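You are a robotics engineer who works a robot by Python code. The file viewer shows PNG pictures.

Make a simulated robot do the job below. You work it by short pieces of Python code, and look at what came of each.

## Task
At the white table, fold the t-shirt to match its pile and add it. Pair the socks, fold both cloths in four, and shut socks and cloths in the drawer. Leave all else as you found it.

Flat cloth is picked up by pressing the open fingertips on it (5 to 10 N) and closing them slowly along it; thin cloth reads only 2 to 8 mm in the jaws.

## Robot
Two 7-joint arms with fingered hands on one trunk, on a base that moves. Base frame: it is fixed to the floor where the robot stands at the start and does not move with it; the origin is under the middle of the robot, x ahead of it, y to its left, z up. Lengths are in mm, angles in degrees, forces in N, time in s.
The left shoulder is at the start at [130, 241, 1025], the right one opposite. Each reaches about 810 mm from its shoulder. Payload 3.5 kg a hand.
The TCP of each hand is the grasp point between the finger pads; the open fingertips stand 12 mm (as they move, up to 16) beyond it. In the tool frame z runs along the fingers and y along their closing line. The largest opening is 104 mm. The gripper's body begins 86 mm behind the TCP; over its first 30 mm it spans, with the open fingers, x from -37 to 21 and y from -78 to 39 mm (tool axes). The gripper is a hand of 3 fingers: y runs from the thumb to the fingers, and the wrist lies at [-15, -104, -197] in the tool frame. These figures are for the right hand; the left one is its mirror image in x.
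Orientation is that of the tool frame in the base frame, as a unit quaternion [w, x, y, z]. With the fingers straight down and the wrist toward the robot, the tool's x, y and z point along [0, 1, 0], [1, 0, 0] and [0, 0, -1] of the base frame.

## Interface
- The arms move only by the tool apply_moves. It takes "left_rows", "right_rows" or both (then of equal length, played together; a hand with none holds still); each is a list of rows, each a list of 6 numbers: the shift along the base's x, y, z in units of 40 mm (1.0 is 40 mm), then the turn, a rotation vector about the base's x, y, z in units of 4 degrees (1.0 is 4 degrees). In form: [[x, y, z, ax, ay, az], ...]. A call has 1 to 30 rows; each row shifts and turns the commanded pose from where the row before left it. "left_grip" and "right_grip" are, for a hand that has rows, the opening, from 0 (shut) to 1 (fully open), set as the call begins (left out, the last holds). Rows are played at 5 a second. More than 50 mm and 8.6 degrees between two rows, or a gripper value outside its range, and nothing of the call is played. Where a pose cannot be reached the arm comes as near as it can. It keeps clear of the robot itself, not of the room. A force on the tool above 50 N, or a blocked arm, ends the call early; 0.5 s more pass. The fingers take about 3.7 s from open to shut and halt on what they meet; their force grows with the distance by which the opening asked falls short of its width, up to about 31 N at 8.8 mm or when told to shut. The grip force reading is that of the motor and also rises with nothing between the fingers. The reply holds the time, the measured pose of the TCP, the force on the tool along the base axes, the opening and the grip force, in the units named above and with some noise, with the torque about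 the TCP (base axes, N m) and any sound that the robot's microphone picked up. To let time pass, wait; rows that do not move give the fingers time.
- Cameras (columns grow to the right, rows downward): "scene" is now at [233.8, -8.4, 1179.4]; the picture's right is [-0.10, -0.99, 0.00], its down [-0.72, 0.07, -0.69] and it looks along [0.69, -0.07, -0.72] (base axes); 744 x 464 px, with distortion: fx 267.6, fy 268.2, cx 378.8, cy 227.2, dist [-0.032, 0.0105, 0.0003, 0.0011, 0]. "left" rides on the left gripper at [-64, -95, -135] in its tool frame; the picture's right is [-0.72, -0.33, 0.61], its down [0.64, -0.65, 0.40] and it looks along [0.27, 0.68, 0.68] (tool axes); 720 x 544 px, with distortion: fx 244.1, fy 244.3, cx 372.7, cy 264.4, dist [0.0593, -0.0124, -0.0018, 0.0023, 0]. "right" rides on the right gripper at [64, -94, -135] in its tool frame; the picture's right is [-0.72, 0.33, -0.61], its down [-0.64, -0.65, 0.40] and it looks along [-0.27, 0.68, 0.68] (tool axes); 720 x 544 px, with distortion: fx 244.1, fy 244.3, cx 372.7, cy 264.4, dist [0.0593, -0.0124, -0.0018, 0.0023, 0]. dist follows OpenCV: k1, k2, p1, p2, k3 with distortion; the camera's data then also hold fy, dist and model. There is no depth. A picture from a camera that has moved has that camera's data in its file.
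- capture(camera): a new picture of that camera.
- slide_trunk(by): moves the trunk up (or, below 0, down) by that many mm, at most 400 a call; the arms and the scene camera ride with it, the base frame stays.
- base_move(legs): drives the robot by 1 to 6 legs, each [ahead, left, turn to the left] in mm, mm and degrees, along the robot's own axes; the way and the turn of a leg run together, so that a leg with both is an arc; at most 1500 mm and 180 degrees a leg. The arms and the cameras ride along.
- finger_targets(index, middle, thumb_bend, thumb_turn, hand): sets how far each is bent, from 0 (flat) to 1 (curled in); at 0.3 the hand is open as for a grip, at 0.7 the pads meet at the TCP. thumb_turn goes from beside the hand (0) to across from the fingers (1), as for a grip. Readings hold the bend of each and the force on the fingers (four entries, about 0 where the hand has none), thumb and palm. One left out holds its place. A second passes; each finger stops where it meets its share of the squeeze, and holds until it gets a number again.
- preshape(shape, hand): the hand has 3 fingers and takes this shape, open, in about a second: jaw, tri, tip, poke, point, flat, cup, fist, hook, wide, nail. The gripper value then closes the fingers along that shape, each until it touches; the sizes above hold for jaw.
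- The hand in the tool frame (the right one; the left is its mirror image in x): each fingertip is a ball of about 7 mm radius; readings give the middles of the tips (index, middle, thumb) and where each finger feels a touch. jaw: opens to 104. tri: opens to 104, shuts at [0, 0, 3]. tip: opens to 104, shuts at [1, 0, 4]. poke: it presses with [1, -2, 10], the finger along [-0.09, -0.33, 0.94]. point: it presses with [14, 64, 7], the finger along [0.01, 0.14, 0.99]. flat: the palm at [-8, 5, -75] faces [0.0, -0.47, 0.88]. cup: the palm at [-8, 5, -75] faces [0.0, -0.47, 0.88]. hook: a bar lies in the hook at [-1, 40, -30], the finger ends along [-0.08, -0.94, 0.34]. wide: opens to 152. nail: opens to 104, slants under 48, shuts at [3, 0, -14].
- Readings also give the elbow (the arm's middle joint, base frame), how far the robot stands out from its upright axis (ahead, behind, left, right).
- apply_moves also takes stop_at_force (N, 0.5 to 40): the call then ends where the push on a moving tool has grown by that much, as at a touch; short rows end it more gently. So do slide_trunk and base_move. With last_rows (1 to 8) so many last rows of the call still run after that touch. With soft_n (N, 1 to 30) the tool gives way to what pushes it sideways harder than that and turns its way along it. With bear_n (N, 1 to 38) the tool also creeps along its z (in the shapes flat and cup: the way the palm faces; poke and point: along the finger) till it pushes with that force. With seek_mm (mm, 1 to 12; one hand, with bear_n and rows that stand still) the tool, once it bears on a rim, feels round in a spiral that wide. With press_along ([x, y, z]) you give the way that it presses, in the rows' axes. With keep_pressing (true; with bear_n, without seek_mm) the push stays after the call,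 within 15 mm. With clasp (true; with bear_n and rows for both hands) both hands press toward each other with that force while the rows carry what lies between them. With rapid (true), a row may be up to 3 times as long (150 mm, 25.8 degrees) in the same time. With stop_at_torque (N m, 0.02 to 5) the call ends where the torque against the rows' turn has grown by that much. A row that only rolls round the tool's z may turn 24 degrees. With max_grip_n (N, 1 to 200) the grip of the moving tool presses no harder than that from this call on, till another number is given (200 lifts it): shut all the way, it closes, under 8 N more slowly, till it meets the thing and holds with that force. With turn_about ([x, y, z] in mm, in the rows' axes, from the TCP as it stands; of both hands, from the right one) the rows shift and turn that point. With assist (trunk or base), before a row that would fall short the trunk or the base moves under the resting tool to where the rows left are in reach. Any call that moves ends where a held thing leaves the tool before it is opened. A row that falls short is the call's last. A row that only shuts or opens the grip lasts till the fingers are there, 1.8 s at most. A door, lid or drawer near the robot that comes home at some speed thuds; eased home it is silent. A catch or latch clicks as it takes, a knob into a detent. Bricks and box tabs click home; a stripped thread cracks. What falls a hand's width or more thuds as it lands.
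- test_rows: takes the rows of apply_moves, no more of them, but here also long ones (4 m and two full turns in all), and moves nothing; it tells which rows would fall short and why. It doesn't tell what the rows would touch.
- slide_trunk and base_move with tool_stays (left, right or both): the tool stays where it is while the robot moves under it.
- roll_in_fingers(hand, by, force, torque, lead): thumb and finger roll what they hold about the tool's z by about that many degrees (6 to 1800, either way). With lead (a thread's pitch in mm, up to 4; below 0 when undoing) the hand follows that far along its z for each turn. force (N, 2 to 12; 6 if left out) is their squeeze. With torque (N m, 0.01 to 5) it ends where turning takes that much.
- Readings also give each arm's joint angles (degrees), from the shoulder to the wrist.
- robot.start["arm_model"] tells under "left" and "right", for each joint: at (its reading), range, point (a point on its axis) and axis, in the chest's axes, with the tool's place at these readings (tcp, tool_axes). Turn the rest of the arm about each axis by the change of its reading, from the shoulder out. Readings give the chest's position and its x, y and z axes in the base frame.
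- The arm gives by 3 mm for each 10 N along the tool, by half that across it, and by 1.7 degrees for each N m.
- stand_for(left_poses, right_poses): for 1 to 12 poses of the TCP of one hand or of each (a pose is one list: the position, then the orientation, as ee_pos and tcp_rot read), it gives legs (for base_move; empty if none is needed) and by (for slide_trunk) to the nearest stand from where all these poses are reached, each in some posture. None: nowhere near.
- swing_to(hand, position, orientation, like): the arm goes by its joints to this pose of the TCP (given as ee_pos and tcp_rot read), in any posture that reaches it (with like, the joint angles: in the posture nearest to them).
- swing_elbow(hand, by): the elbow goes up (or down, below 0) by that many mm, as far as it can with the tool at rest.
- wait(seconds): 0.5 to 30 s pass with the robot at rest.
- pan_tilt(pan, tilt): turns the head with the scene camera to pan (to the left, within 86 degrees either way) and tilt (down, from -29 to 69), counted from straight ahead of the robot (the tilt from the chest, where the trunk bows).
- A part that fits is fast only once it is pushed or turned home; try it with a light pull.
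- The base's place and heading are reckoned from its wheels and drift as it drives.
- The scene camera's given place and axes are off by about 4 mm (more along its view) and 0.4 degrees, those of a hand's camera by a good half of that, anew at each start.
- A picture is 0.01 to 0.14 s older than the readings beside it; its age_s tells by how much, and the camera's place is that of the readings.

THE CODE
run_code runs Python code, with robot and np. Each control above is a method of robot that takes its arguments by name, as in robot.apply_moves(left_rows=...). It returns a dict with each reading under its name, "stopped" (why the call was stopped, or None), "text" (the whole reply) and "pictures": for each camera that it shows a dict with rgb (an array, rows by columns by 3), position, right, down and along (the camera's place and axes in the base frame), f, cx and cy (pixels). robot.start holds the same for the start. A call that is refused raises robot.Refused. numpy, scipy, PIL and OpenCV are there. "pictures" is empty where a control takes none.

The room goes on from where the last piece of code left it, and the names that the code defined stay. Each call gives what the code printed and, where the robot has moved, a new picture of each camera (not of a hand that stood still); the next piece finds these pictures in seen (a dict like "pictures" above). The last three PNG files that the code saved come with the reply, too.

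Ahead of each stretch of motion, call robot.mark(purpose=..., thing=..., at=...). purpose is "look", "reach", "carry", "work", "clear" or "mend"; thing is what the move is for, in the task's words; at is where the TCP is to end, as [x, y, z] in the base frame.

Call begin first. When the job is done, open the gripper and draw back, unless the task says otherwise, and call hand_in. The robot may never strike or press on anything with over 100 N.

Request:
begin()

```text
The code runs in /workdir/runs/start0.
time: 0.0
left_ee_pos: [565.2, 50.1, 808.0]
left_tcp_rot: [0.0, 0.706, 0.708, 0.0]
left_force: [0.0, 0.0, 0.0]
left_torque: [0.0, 0.0, 0.0]
left_finger_gap: 103.7
left_grasp_force: 0.1
left_shape: jaw
left_bend: [0.3, 0.3, 0.3, 0.97]
left_finger forces: [0.1, 0.0, 0.0, 0.0, 0.0, 0.0]
left_fingertips: [[-5.5, 57.9, 3.5], [11.0, 59.6, 3.6], [-0.1, -59.0, 1.3]]
left_joint angles: [69.0, 12.0, -49.8, 111.3, 19.7, -110.4, 55.4]
left_elbow: [375.0, 282.0, 851.0]
right_ee_pos: [451.8, -342.8, 807.8]
right_tcp_rot: [0.0, 0.707, 0.707, 0.0]
right_force: [0.0, 0.0, 0.0]
right_torque: [0.0, 0.0, 0.0]
right_finger_gap: 103.7
right_grasp_force: 0.1
right_shape: jaw
right_bend: [0.3, 0.3, 0.3, 0.97]
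right_finger forces: [0.0, 0.0, 0.0, 0.0, 0.0, 0.0]
right_fingertips: [[6.6, 58.0, 3.1], [-11.4, 59.2, 4.6], [0.0, -59.3, 2.3]]
right_joint angles: [-1.9, 77.6, 20.6, 141.2, 55.9, -73.6, 48.1]
right_elbow: [137.0, -537.0, 964.0]
trunk travel left (down, up): [-125.0, 629.0]
robot x, y, heading: [4.2, -4.8, 0.1]
stands out: [640.0, 240.0, 350.0, 610.0]
chest position: [111.0, -0.0, 1030.8]
chest axes: [[0.9513, 0.0, -0.3083], [0.0, 1.0, 0.0], [0.3083, 0.0, 0.9513]]
head pan, tilt: [-6.0, 46.0]
at 0 s; pictures: scene, right, left
```

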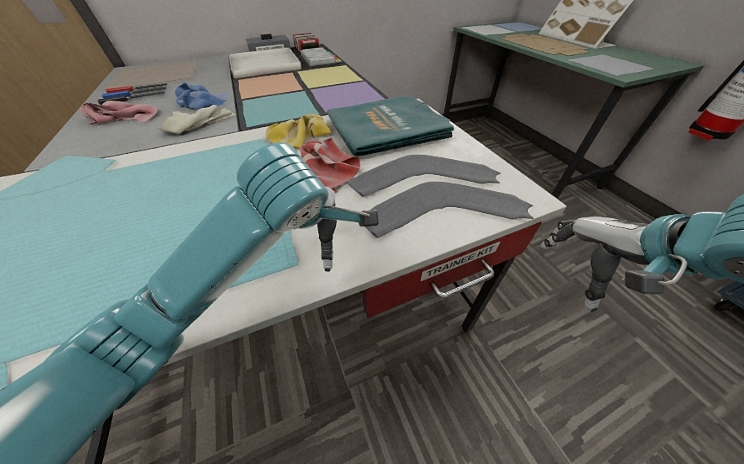

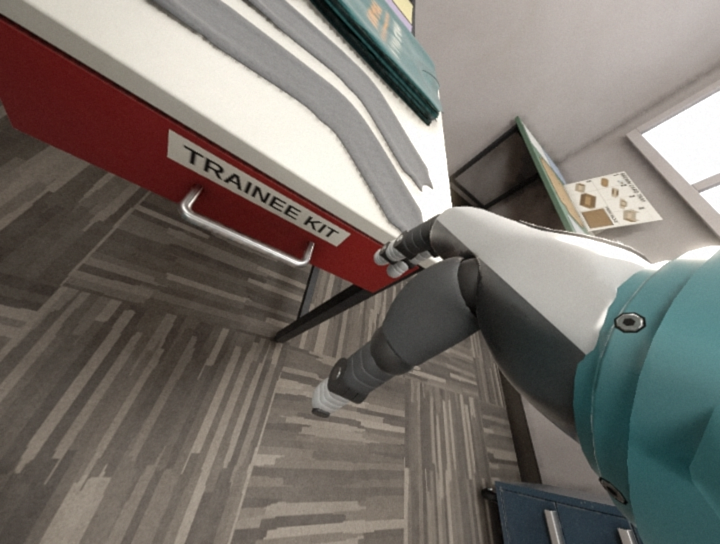

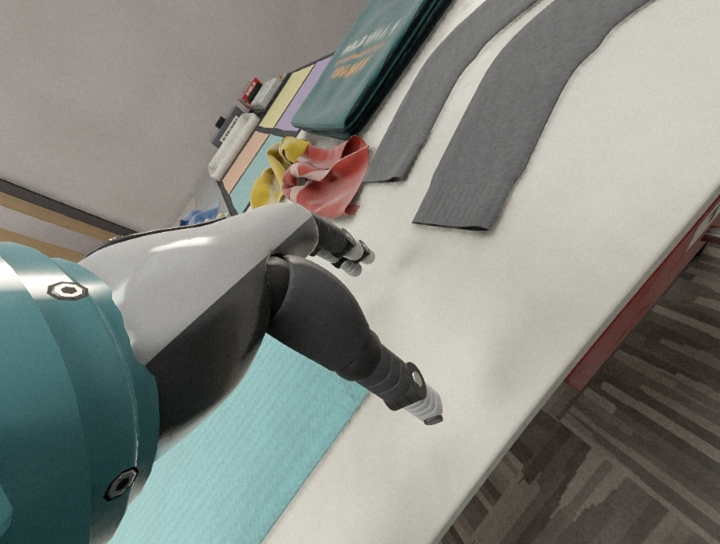

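```python
import cv2, json
from PIL import Image
s=robot.start
print(s.keys())
for k,v in s['pictures'].items():
    print(k,{a:(b if a!='rgb' else b.shape) for a,b in v.items()})
print(json.dumps(s['arm_model'],default=str))
im=s['pictures']['scene']['rgb']
Image.fromarray(im).resize((1860,1160),Image.LANCZOS).save('s0.png')
print([m for m in dir(robot) if not m.startswith('_')])
```

```text
dict_keys(['stopped', 'text', 'time', 'left_ee_pos', 'left_tcp_rot', 'left_force', 'left_torque', 'left_finger_gap', 'left_grasp_force', 'left_shape', 'left_bend', 'left_finger forces', 'left_fingertips', 'left_joint angles', 'left_elbow', 'right_ee_pos', 'right_tcp_rot', 'right_force', 'right_torque', 'right_finger_gap', 'right_grasp_force', 'right_shape', 'right_bend', 'right_finger forces', 'right_fingertips', 'right_joint angles', 'right_elbow', 'trunk travel left (down, up)', 'robot x, y, heading', 'stands out', 'chest position', 'chest axes', 'head pan, tilt', 'pictures', 'arm_model'])
scene {'position': array([ 233.8,   -8.4, 1179.4]), 'right': array([-0.1039, -0.9946,  0.    ]), 'down': array([-0.7159,  0.0748, -0.6942]), 'along': array([ 0.6904, -0.0721, -0.7198]), 'f': 267.6, 'cx': 378.8, 'cy': 227.2, 'fy': 268.2, 'dist': array([-0.032 ,  0.0105,  0.0003,  0.0011,  0.    ]), 'model': 'radial', 'age_s': 0.03, 'rgb': (464, 744, 3)}
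right {'position': array([ 356.7, -278. ,  943.7]), 'right': array([ 0.3273, -0.7184,  0.6139]), 'down': array([-0.6538, -0.6412, -0.4017]), 'along': array([ 0.6822, -0.2699, -0.6795]), 'f': 244.1, 'cx': 372.7, 'cy': 264.4, 'fy': 244.3, 'dist': array([ 0.0593, -0.0124, -0.0018,  0.0023,  0.    ]), 'model': 'radial', 'age_s': 0.048, 'rgb': (544, 720, 3)}
left {'position': array([470.6, -14.6, 943. ]), 'right': array([-0.3269, -0.72  , -0.6121]), 'down': array([-0.6546,  0.6397, -0.4029]), 'along': array([ 0.6816,  0.269 , -0.6805]), 'f': 244.1, 'cx': 372.7, 'cy': 264.4, 'fy': 244.3, 'dist': array([ 0.0593, -0.0124, -0.0018,  0.0023,  0.    ]), 'model': 'radial', 'age_s': 0.035, 'rgb': (544, 720, 3)}
{"left": {"at": [69.04, 12.04, -49.78, 111.33, 19.73, -110.4, 55.42], "range": [[-66.0, 170.0], [-23.0, 147.0], [-147.0, 147.0], [2.0, 144.0], [-164.0, 164.0], [-115.0, 115.0], [-172.0, 172.0]], "point": [[20.0, 173.5, 0.0], [20.0, 240.5, 0.0], [102.6, 259.4, -31.7], [306.4, 282.0, -89.8], [336.7, 211.0, -36.8], [340.8, 65.0, 83.5], [385.8, 65.0, 51.9]], "axis": [[0.0, -1.0, 0.0], [0.3577, 0.0, 0.9338], [-0.9133, -0.2087, 0.3498], [-0.1473, -0.6315, -0.7613], [-0.0216, 0.7716, -0.6358], [-0.4725, -0.5683, -0.6736], [-0.8183, -0.001, 0.5748]], "slides": [false, false, false, false, false, false, false], "tcp": [500.9, 50.1, -72.0], "tool_axes": [[-0.0013, 1.0, -0.0001], [0.9515, 0.0013, 0.3076], [0.3076, 0.0003, -0.9515]]}, "right": {"at": [-1.94, 77.65, 20.57, 141.18, 55.85, -73.59, 48.11], "range": [[-66.0, 170.0], [-23.0, 147.0], [-147.0, 147.0], [2.0, 144.0], [-164.0, 164.0], [-115.0, 115.0], [-172.0, 172.0]], "point": [[20.0, -173.5, 0.0], [20.0, -240.5, 0.0], [19.4, -328.9, -19.3], [45.0, -537.3, -55.5], [119.5, -493.0, -20.2], [233.0, -357.8, 48.3], [278.0, -357.8, 16.7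]], "axis": [[0.0, -1.0, 0.0], [-0.9994, 0.0, 0.0338], [-0.0072, -0.9769, -0.2138], [-0.3203, -0.2003, 0.9259], [0.5995, 0.714, 0.3618], [0.4273, -0.6676, 0.6097], [0.8186, -0.0006, -0.5743]], "slides": [false, false, false, false, false, false, false], "tcp": [393.2, -342.8, -107.2], "tool_axes": [[0.0004, 1.0, -0.0004], [0.9513, -0.0003, 0.3081], [0.3081, -0.0005, -0.9513]]}}
['Refused', 'start']
at 0 s; pictures: s0.png
```

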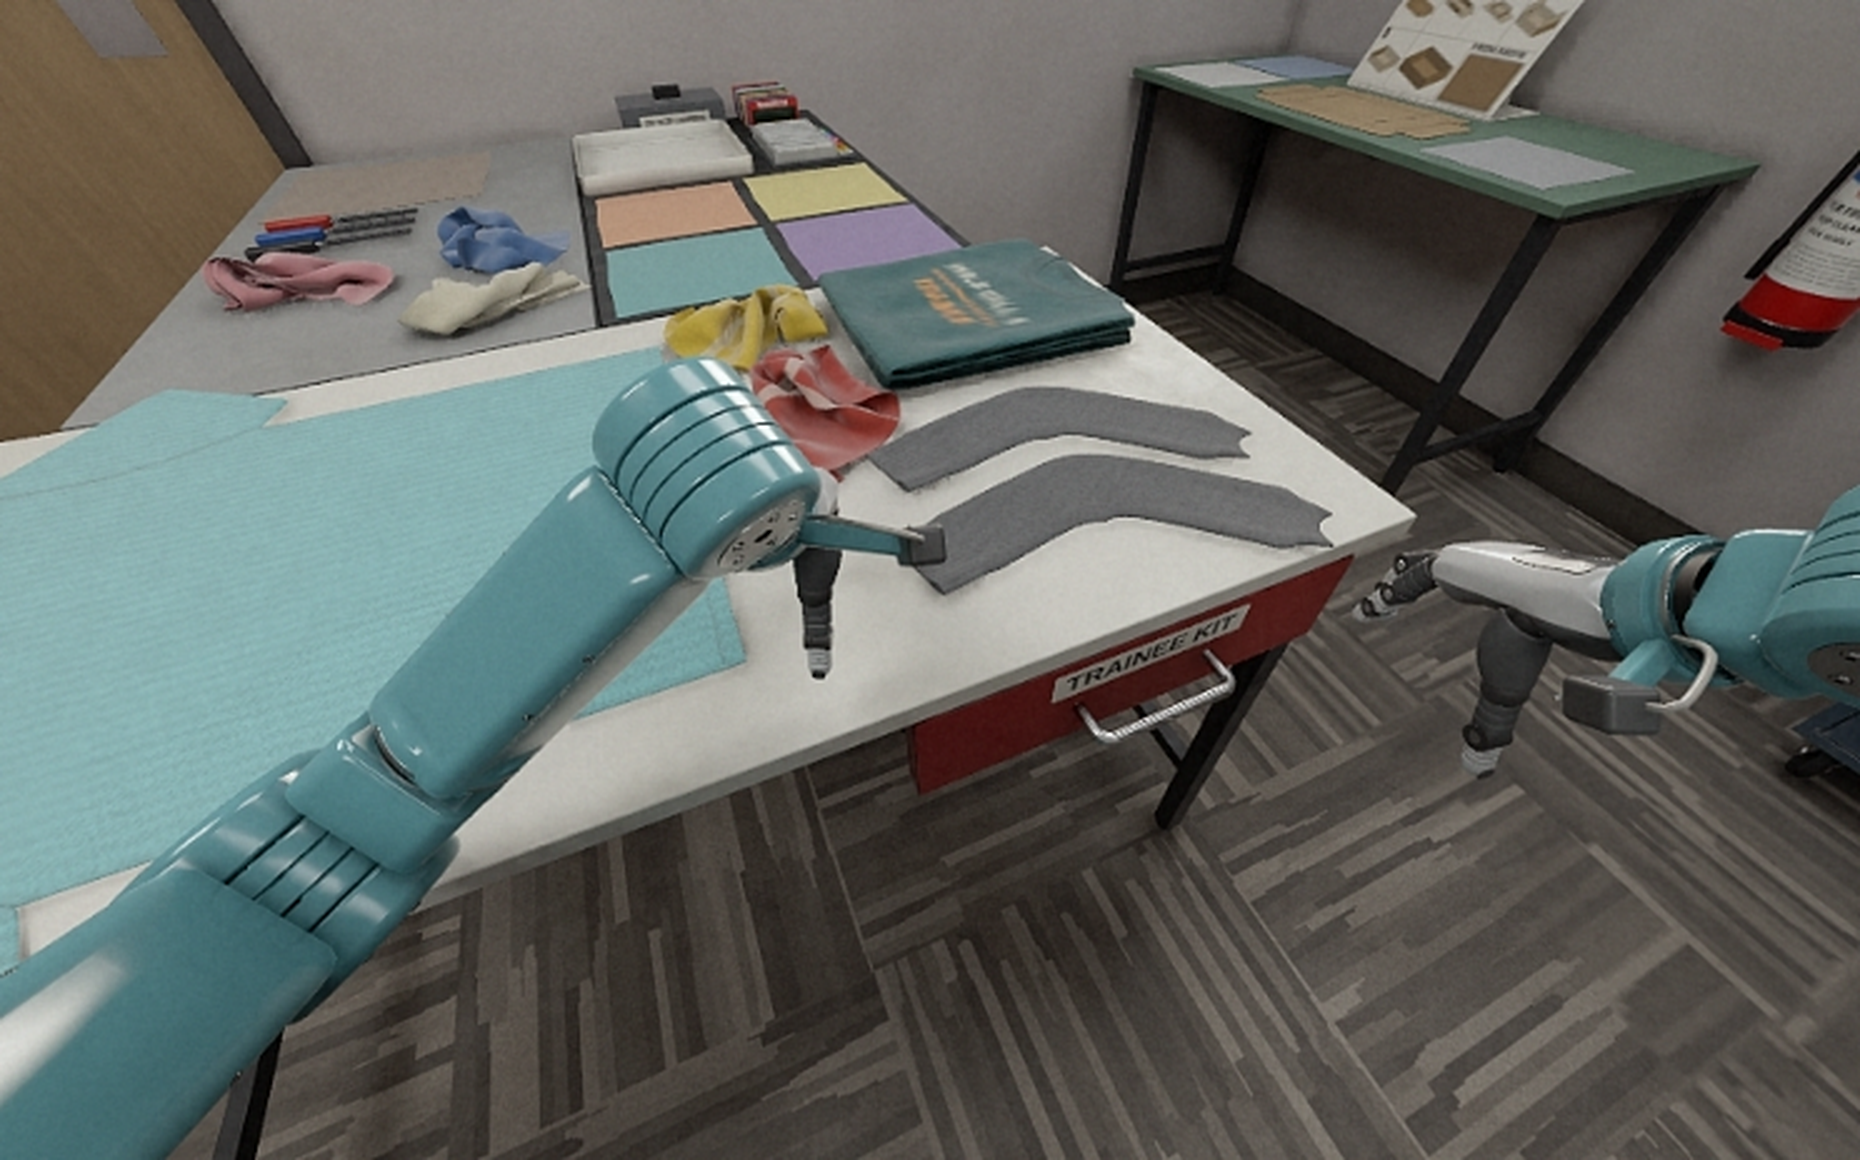

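```python
from scipy.spatial.transform import Rotation as Rot
def Kof(p): return np.array([[p['f'],0,p['cx']],[0,p['fy'],p['cy']],[0,0,1.]])
def Rof(p): return np.array([p['right'],p['down'],p['along']],float)
def ray(p,u,v):
    n=cv2.undistortPointsIter(np.array([[[u,v]]],float),Kof(p),np.array(p['dist'],float),None,None,(3,100,1e-9))[0,0]
    d=Rof(p).T@np.array([n[0],n[1],1.]); return d/np.linalg.norm(d)
def onz(p,u,v,z):
    d=ray(p,u,v); o=np.array(p['position'],float); return o+d*(z-o[2])/d[2]
def proj(p,P):
    P=np.atleast_2d(np.array(P,float)); c=(P-p['position'])@Rof(p).T
    x=c[:,0]/c[:,2]; y=c[:,1]/c[:,2]; k1,k2,p1,p2,k3=p['dist']; r2=x*x+y*y
    f=1+k1*r2+k2*r2**2+k3*r2**3
    xd=x*f+2*p1*x*y+p2*(r2+2*x*x); yd=y*f+p1*(r2+2*y*y)+2*p2*x*y
    uv=np.stack([p['f']*xd+p['cx'],p['fy']*yd+p['cy']],1)
    uv[(c[:,2]<=1)|(r2>4.0)]=-1000
    return uv
def tri(obs):
    A=np.zeros((3,3));b=np.zeros(3)
    for p,u,v in obs:
        d=ray(p,u,v);M=np.eye(3)-np.outer(d,d);A+=M;b+=M@p['position']
    X=np.linalg.solve(A,b)
    return X.round(1),[round(float(np.linalg.norm(np.cross(ray(p,u,v),X-p['position']))),1) for p,u,v in obs]
def crop(p,x0,y0,x1,y1,name,sc=None):
    im=p['rgb'][y0:y1,x0:x1]
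    if sc is None: sc=int(min(1400/(x1-x0),1100/(y1-y0)))
    im=cv2.resize(im,None,fx=sc,fy=sc,interpolation=cv2.INTER_CUBIC).copy()
    st=10 if sc>=6 else 20 if sc>=3 else 50
    for x in range((x0//st+1)*st,x1,st):
        X=int((x-x0+.5)*sc);cv2.line(im,(X,0),(X,8),(255,255,0),1);cv2.putText(im,str(x),(X-12,20),0,.4,(255,255,0),1)
    for y in range((y0//st+1)*st,y1,st):
        Y=int((y-y0+.5)*sc);cv2.line(im,(0,Y),(8,Y),(255,255,0),1);cv2.putText(im,str(y),(10,Y+4),0,.4,(255,255,0),1)
    Image.fromarray(im).save(name)
S0=robot.start['pictures']
crop(S0['scene'],280,80,580,320,'a.png',5)
crop(S0['left'],240,0,560,260,'b.png',4)
crop(S0['right'],140,0,470,300,'c.png',4)
```

```text
at 0 s; pictures: a.png, b.png, c.png
```

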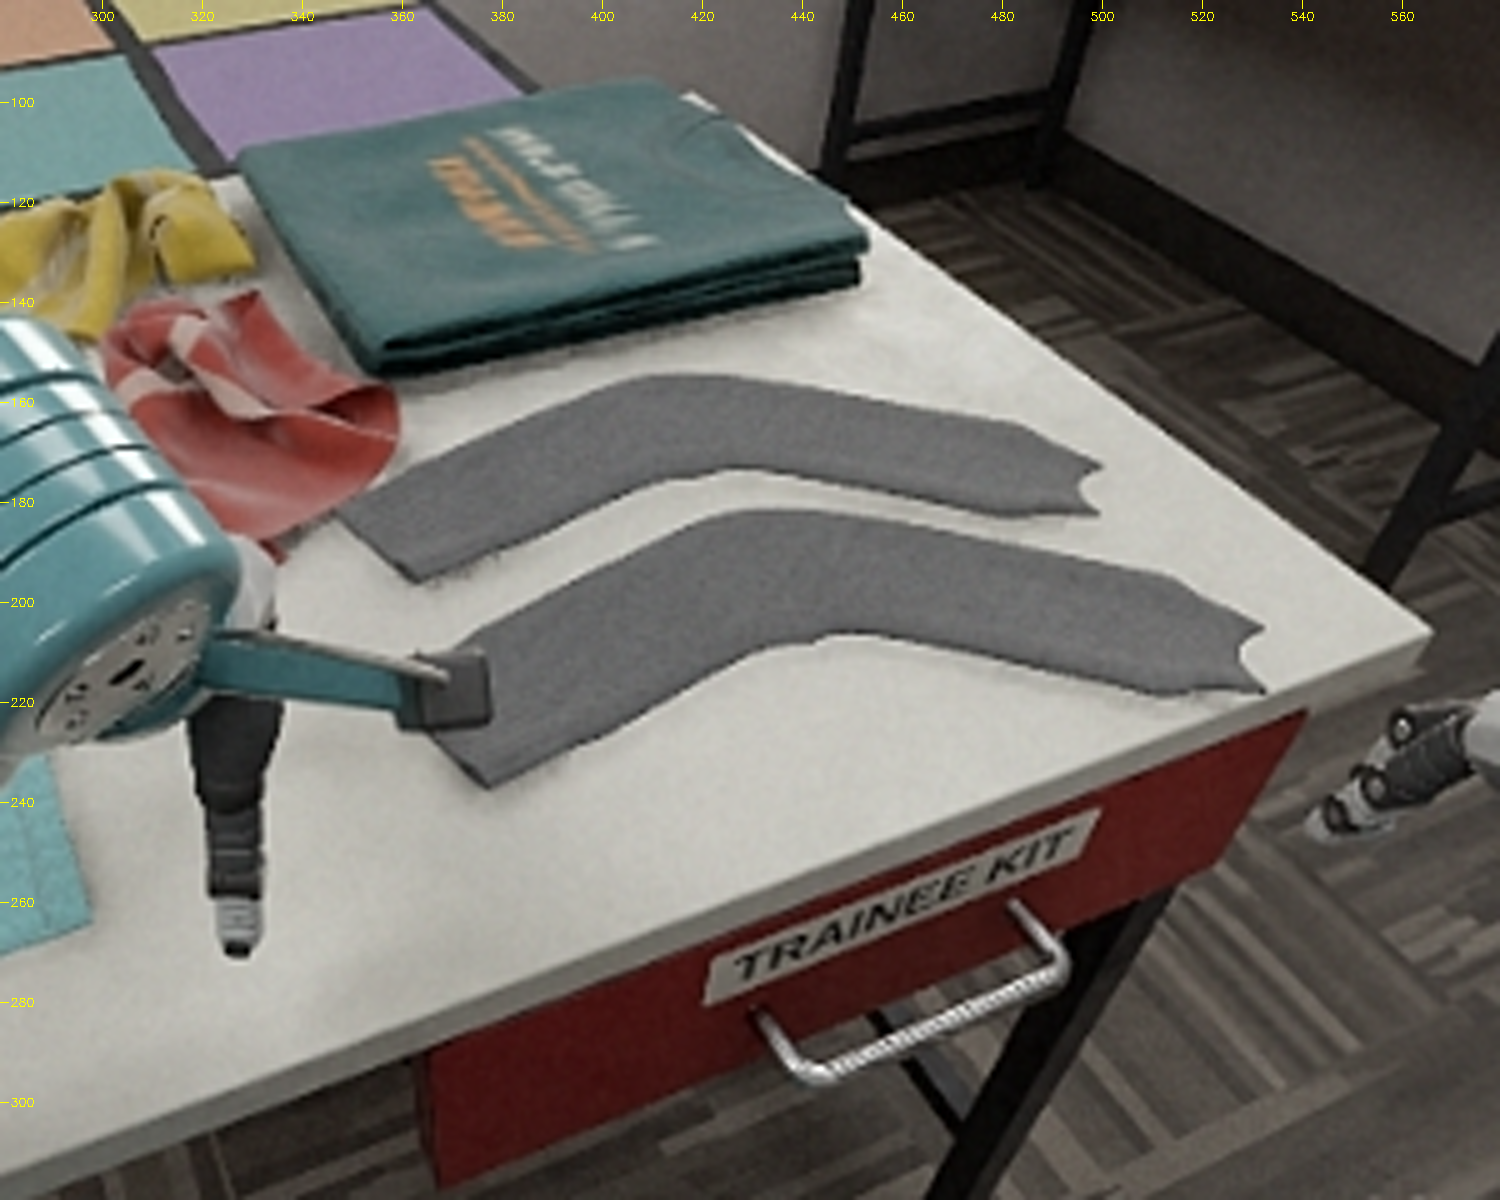

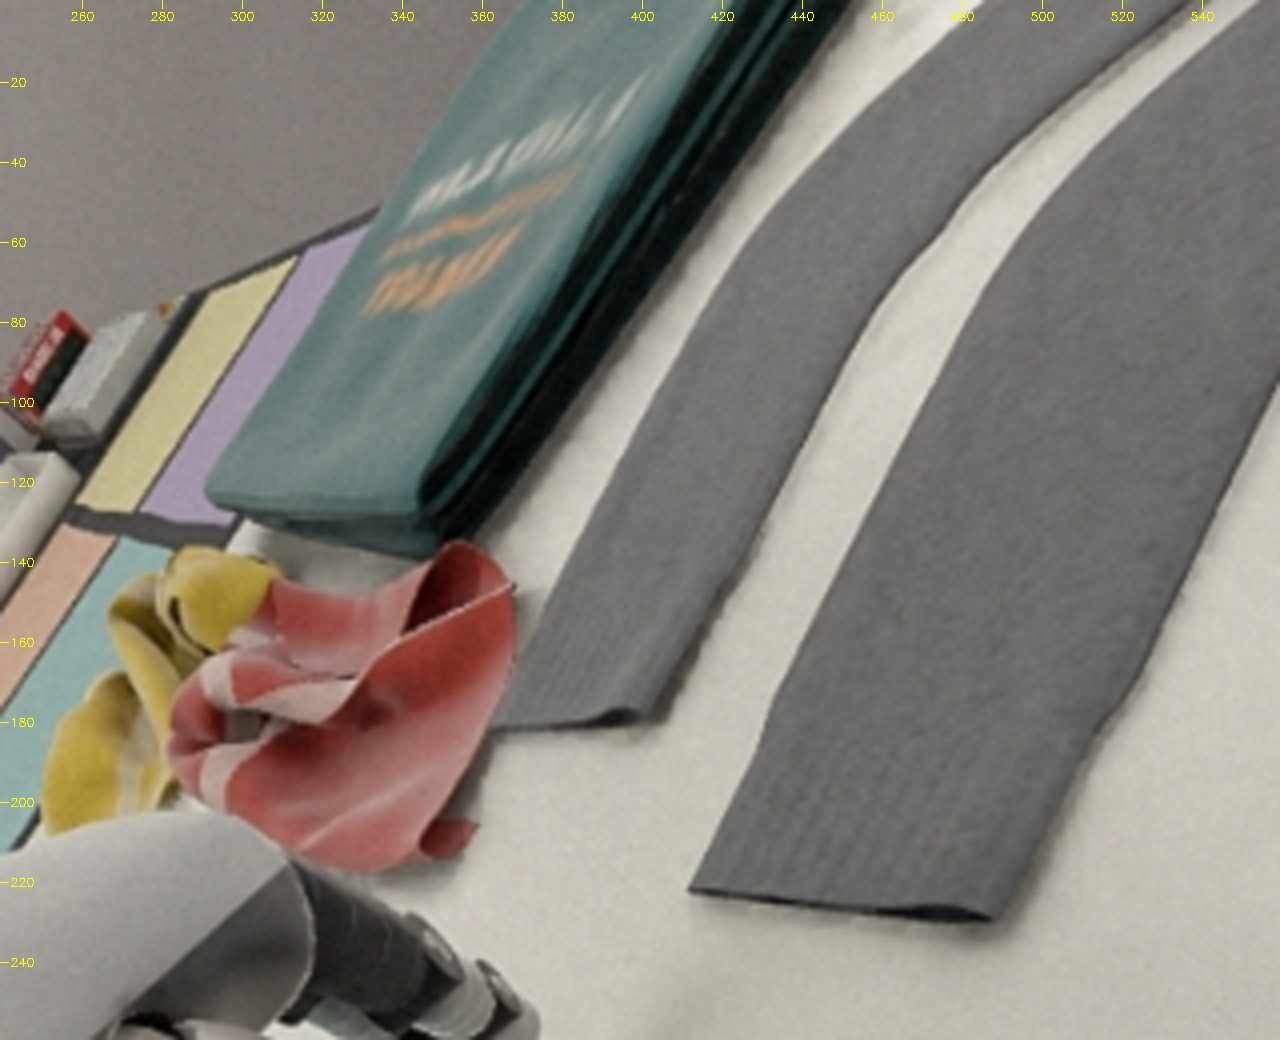

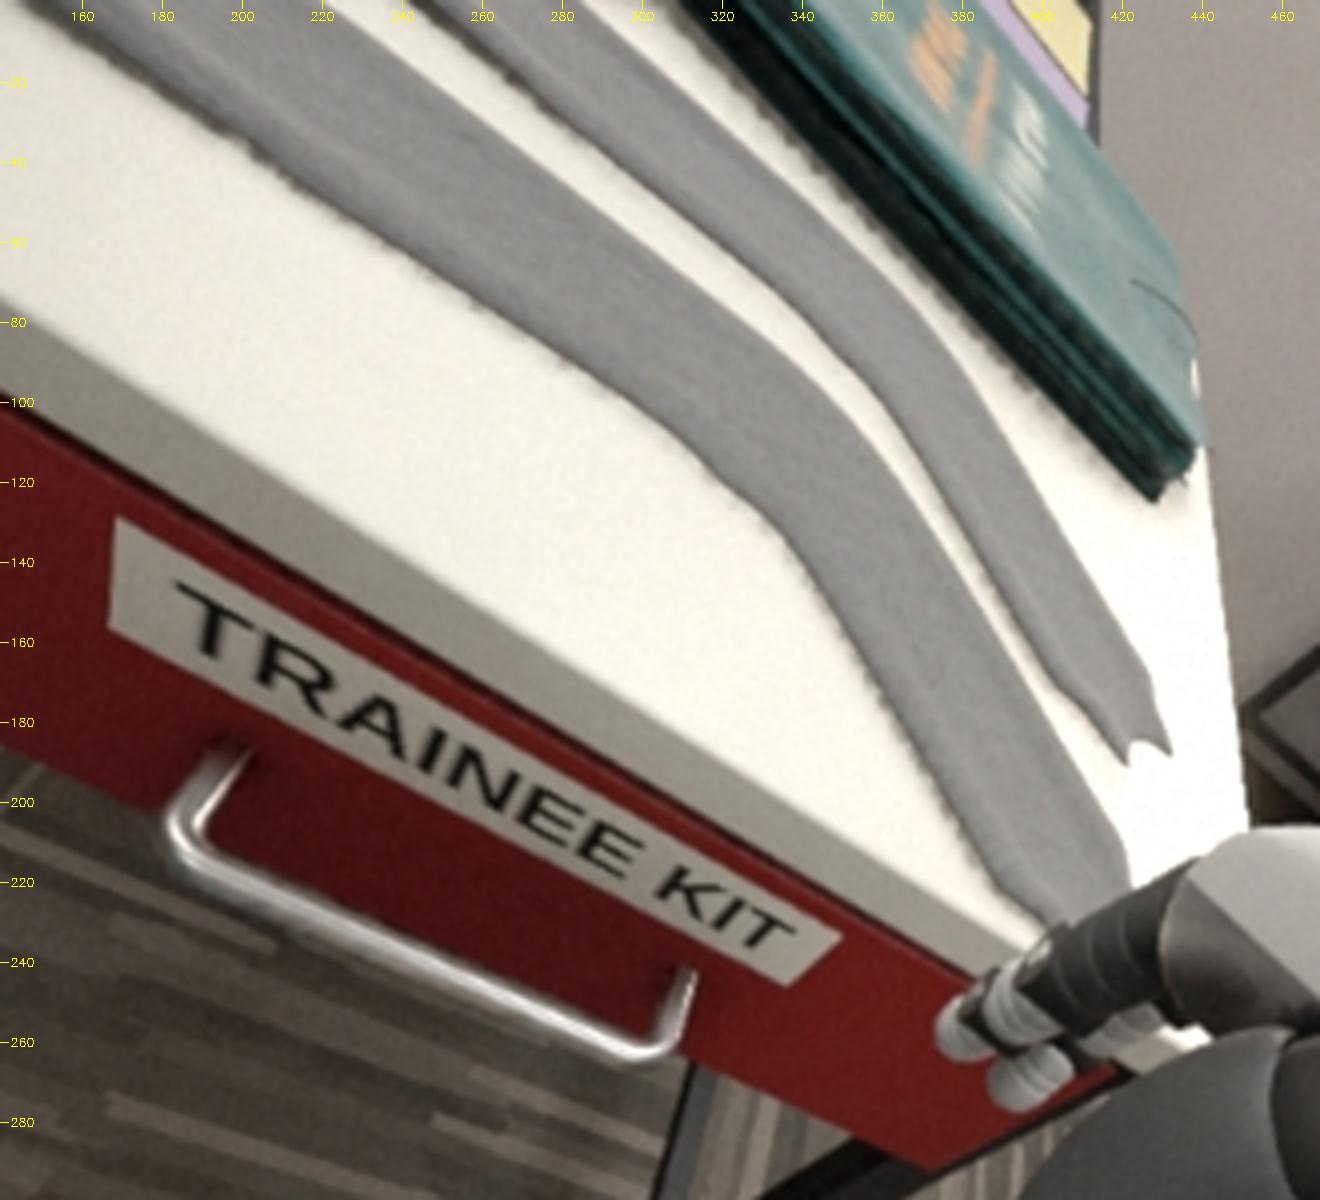

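```python
sc,L,R=S0['scene'],S0['left'],S0['right']
print('cuff near',tri([(sc,377,237),(L,487.5,229.5)]))
print('cuff far',tri([(sc,362.5,195.5),(L,402,180)]))
print('toe far a',tri([(sc,499.5,182),(R,421.5,190.5)]))
print('toe far b',tri([(sc,500,172.6),(R,432,188.5)]))
print('label tl',tri([(sc,421.5,272),(R,168.5,128.5)]))
print('label bl',tri([(sc,420,280.5),(R,166.5,156.5)]))
print('label tr',tri([(sc,499.5,241),(R,350,233.5)]))
print('label br',tri([(sc,495,251),(R,336.5,246)]))
print('handle l root',tri([(sc,431.5,281.5),(R,198,187)]))
print('handle r root',tri([(sc,482.5,260),(R,311,242.5)]))
print('handle l bend',tri([(sc,442,294.5),(R,185,210)]))
print('handle r bend',tri([(sc,491.5,274),(R,302,262)]))
print('pile corner top',tri([(sc,356,148.5),(L,344,125)]))
print('pile corner far left top',tri([(sc,327,110.5),(L,291,122)]))
print('pile corner near right top',tri([(sc,453,127.5),(R,439,110)]))
print('pile corner near right bot',tri([(sc,451.5,136.5),(R,428,124.5)]))
print('drawer br',tri([(sc,522.5,252.5),(R,372,292)]))
```

```text
cuff near (array([562.9, -38.4, 809.6]), [1.3, 1.3])
cuff far (array([863.9, -27.7, 664.5]), [2.9, 2.9])
toe far a (array([ 758.4, -374.1,  761.6]), [4.9, 4.9])
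toe far b (array([ 801. , -394.2,  759.6]), [5.4, 5.4])
label tl (array([ 535.6, -127.6,  721.9]), [1.3, 1.3])
label bl (array([ 535.5, -128.5,  687.8]), [2.7, 2.7])
label tr (array([ 595.2, -318.3,  724.6]), [2.9, 2.9])
label br (array([ 593.6, -318.4,  691. ]), [2.9, 2.9])
handle l root (array([ 542.4, -158. ,  668.8]), [2.3, 2.3])
handle r root (array([ 583.3, -289.3,  673.6]), [3.1, 3.1])
handle l bend (array([ 508.3, -172.4,  670.7]), [1.5, 1.5])
handle r bend (array([ 545.3, -295.9,  674.5]), [0.9, 0.9])
pile corner top (array([952.3, -16.2, 772.5]), [0.7, 0.7])
pile corner far left top (array([1213. ,   76.4,  782.6]), [0.6, 0.6])
pile corner near right top (array([ 995.9, -315.8,  798.8]), [3.8, 3.8])
pile corner near right bot (array([1006.9, -321.2,  762.2]), [4.6, 4.6])
drawer br (array([ 626.9, -428.9,  626.9]), [4.3, 4.3])
at 0 s; pictures: none, as the robot has not moved
```

```python
def ortho(p,z,x0,x1,y0,y1,res=1.0,name=None,grid=100,T=None):
    # rows: x from x1 down to x0; cols: y from y1 to y0.  T: optional (origin, angle) frame
    xs=np.arange(x1,x0,-res); ys=np.arange(y1,y0,-res)
    X,Y=np.meshgrid(xs,ys,indexing='ij')
    P=np.stack([X.ravel(),Y.ravel(),np.full(X.size,float(z))],1)
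    if T is not None: P=T(P)
    uv=proj(p,P).astype(np.float32).reshape(len(xs),len(ys),2)
    im=cv2.remap(p['rgb'],uv[...,0],uv[...,1],cv2.INTER_CUBIC)
    if grid:
        ov=im.copy()
        for x in range(int(np.ceil(x0/grid))*grid,int(x1),grid):
            r=int(round((x1-x)/res));cv2.line(ov,(0,r),(im.shape[1],r),(255,255,0),1)
        for y in range(int(np.ceil(y0/grid))*grid,int(y1),grid):
            c=int(round((y1-y)/res));cv2.line(ov,(c,0),(c,im.shape[0]),(255,255,0),1)
        im=cv2.addWeighted(ov,.3,im,.7,0)
        for x in range(int(np.ceil(x0/grid))*grid,int(x1),grid):
            r=int(round((x1-x)/res));cv2.putText(im,str(x),(2,r-2),0,.45,(255,0,255),1)
        for y in range(int(np.ceil(y0/grid))*grid,int(y1),grid):
            c=int(round((y1-y)/res));cv2.putText(im,str(y),(c+2,12),0,.45,(255,0,255),1)
    if name: Image.fromarray(im).save(name)
    return im
ortho(sc,760,200,1400,-600,1100,1.2,'a.png')
robot.mark(purpose='look',thing='t-shirt',at=[565,50,808])
r=robot.pan_tilt(pan=35,tilt=48)
print(r['text'])
p1=robot.capture(camera='scene')['pictures']['scene']
ortho(p1,760,100,1400,-600,1200,1.2,'b.png')
```

```text
time: 1.5
left_ee_pos: [565.2, 50.1, 808.0]
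left_tcp_rot: [0.0, 0.706, 0.708, 0.0]
left_force: [0.1, -0.1, 0.0]
left_torque: [0.01, 0.01, 0.0]
left_finger_gap: 103.7
left_grasp_force: 0.1
left_shape: jaw
left_bend: [0.3, 0.3, 0.3, 0.97]
left_finger forces: [0.0, 0.0, 0.0, 0.1, 0.0, 0.1]
left_fingertips: [[-5.5, 57.9, 3.5], [11.0, 59.6, 3.6], [-0.1, -59.0, 1.3]]
left_joint angles: [69.0, 12.0, -49.8, 111.3, 19.7, -110.4, 55.4]
left_elbow: [375.0, 282.0, 851.0]
right_ee_pos: [451.8, -342.8, 807.8]
right_tcp_rot: [0.0, 0.707, 0.707, 0.0]
right_force: [0.1, 0.1, 0.2]
right_torque: [-0.01, 0.02, 0.0]
right_finger_gap: 103.7
right_grasp_force: 0.1
right_shape: jaw
right_bend: [0.3, 0.3, 0.3, 0.97]
right_finger forces: [0.0, 0.0, 0.0, 0.0, 0.0, 0.1]
right_fingertips: [[6.6, 58.0, 3.1], [-11.4, 59.2, 4.6], [0.0, -59.3, 2.3]]
right_joint angles: [-1.9, 77.6, 20.6, 141.2, 55.8, -73.6, 48.1]
right_elbow: [137.0, -537.0, 964.0]
trunk travel left (down, up): [-125.0, 629.0]
robot x, y, heading: [4.2, -4.8, 0.1]
stands out: [640.0, 240.0, 350.0, 610.0]
chest position: [111.0, -0.0, 1030.8]
chest axes: [[0.9513, 0.0, -0.3083], [0.0, 1.0, 0.0], [0.3083, 0.0, 0.9513]]
head pan, tilt: [35.1, 48.1]
at 1 s; pictures: scene, a.png, b.png
```

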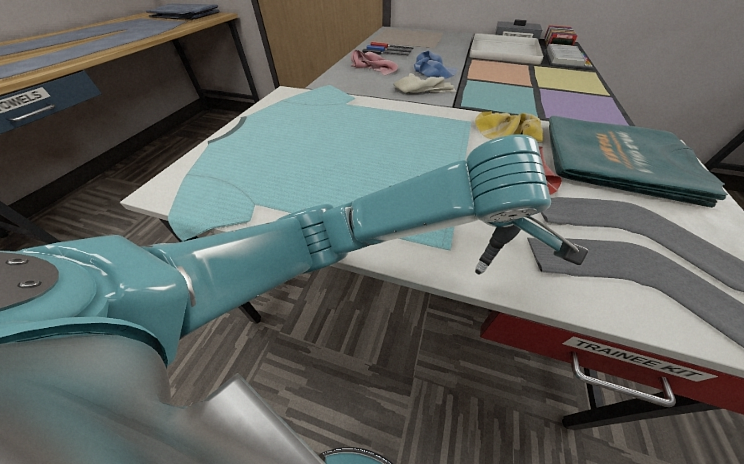

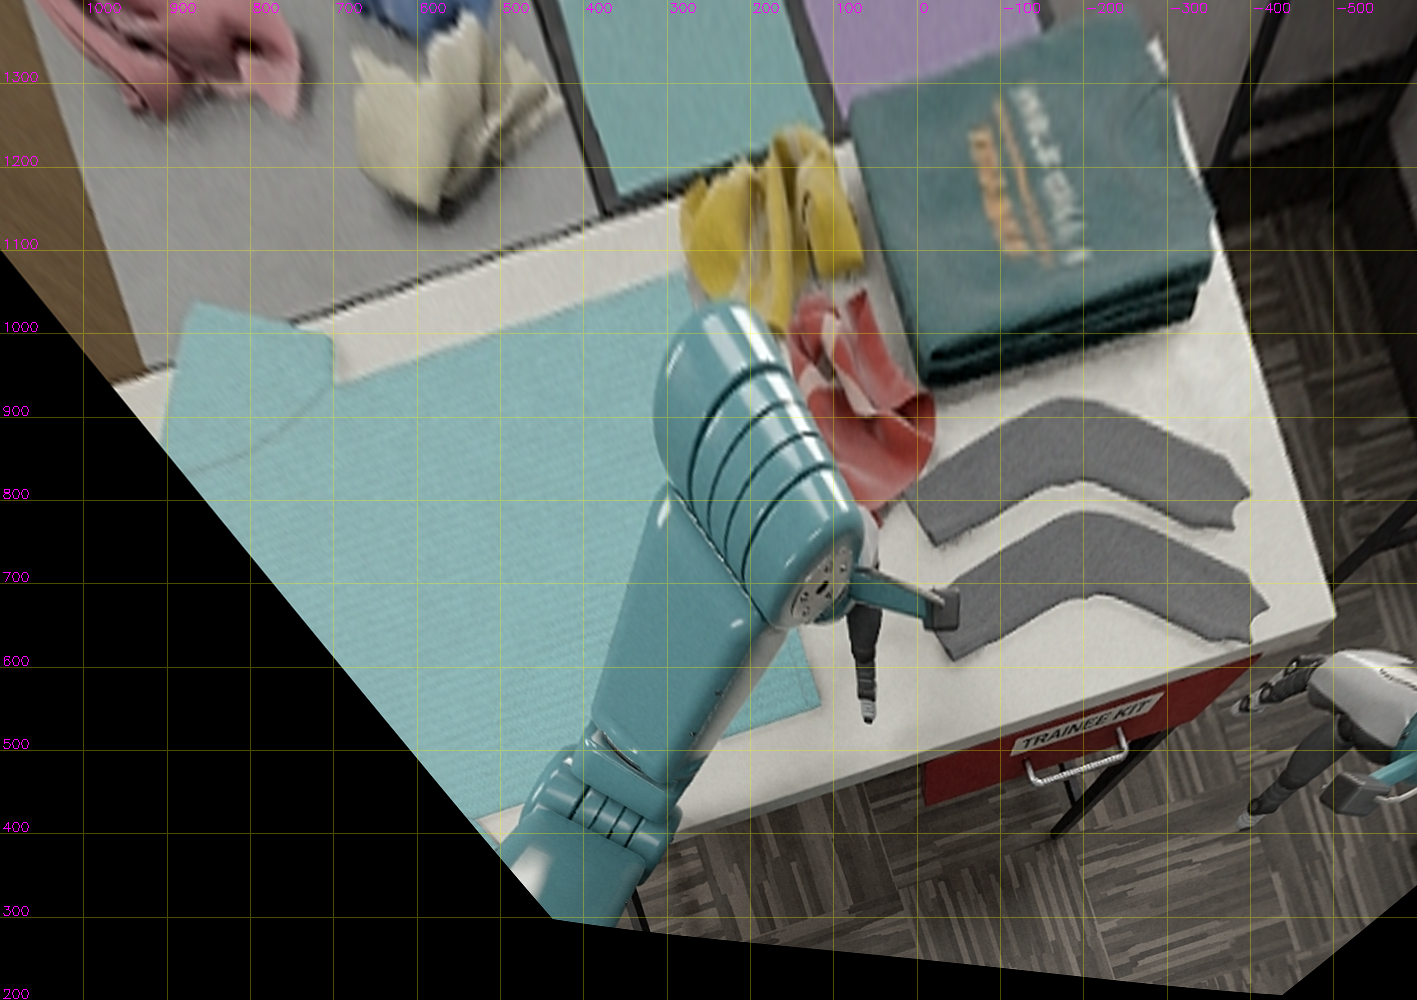

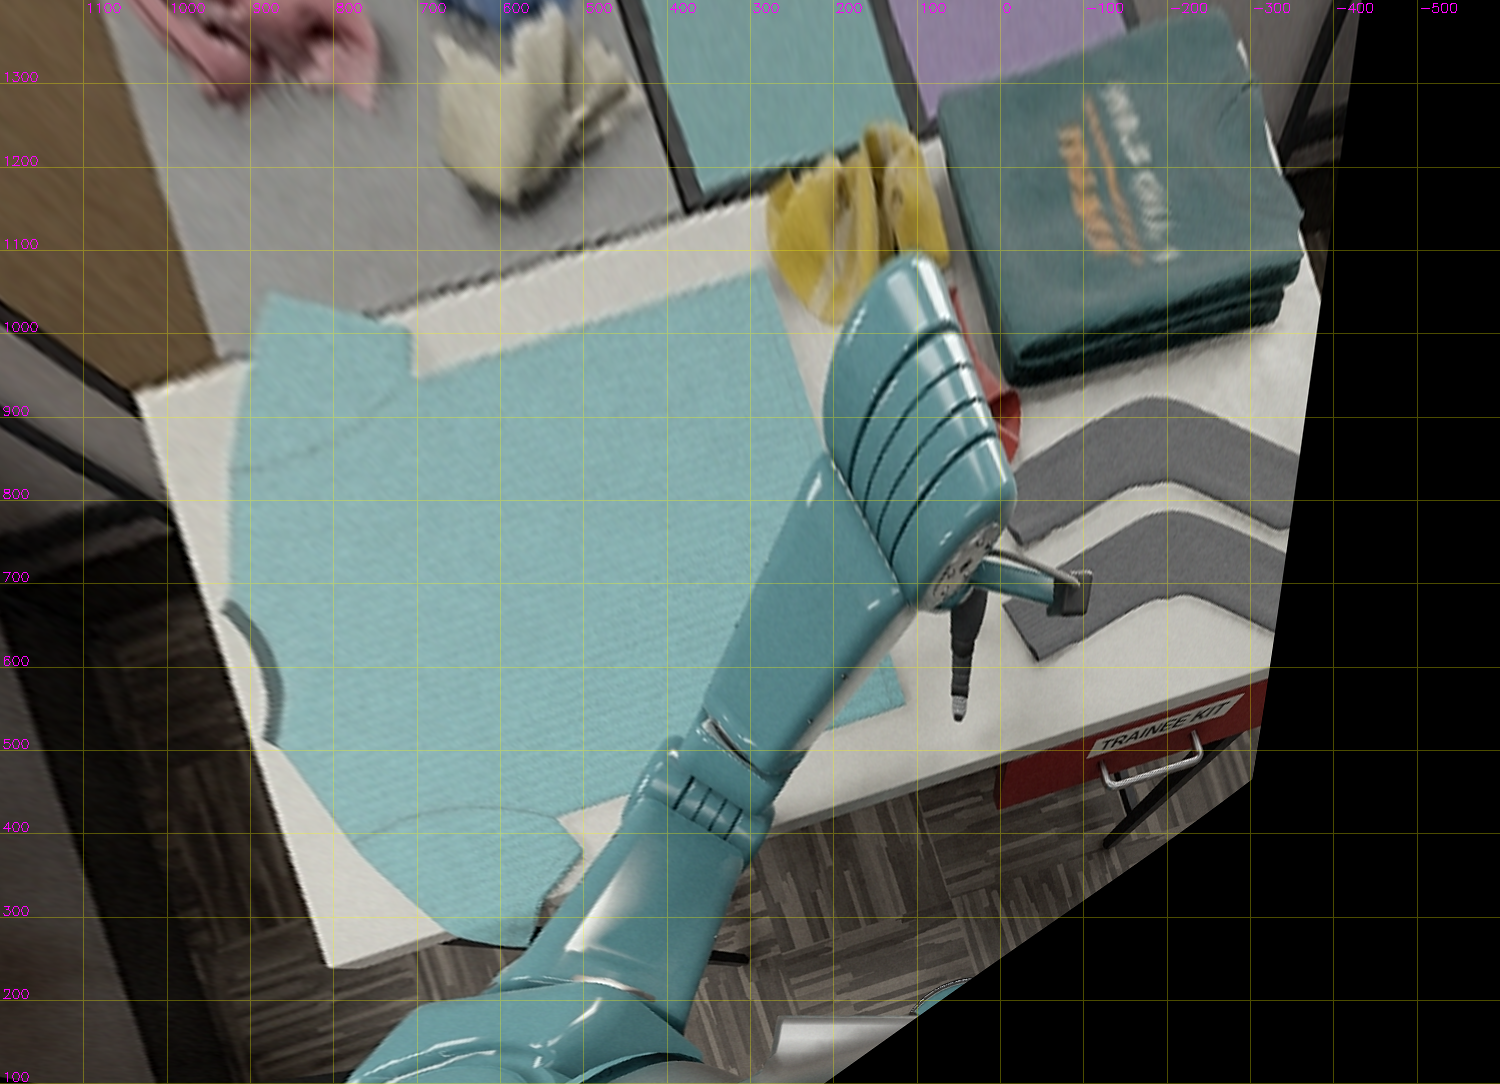

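```python
a=onz(p1,121,202.5,760); b=onz(sc,566,206,760); c=onz(p1,279,86.5,760); d=onz(sc,418,98,760)
print(a,b,c,d)
e=(a-b)[:2]; print(np.linalg.norm(e), np.degrees(np.arctan2(-e[0],e[1])))
class Frame:
    def __init__(s,o,ang): s.o=np.array([o[0],o[1],0.]); s.ang=ang; s.R=Rot.from_euler('z',ang,degrees=True).as_matrix()
    def __call__(s,P): return np.array(P,float)@s.R.T+s.o
    def inv(s,P): return (np.array(P,float)-s.o)@s.R
T=Frame(b,np.degrees(np.arctan2(-e[0],e[1])))
print(T.inv([a,b,c,d]), T.inv([4.2,-4.8,0]))
ortho(p1,762,-150,850,400,1450,0.8,'a.png',T=T)
ortho(sc,795,300,800,-50,450,0.5,'b.png',T=T,grid=50)
crop(p1,100,60,500,280,'c.png',4)
```

```text
[240.61690423 800.41437661 760.        ] [ 659.59437625 -502.07384447  760.        ] [ 918.42835874 1033.20526818  760.        ] [1354.20597182 -287.70068246  760.        ]
1368.2169740641825 17.83166815493252
[[-4.23197596e-14  1.36821697e+03  7.60000000e+02]
 [ 0.00000000e+00  0.00000000e+00  7.60000000e+02]
 [ 7.16535165e+02  1.38226421e+03  7.60000000e+02]
 [ 7.26888327e+02 -8.63027732e+00  7.60000000e+02]] [-471.63346838  674.08080845    0.        ]
at 1 s; pictures: a.png, b.png, c.png
```

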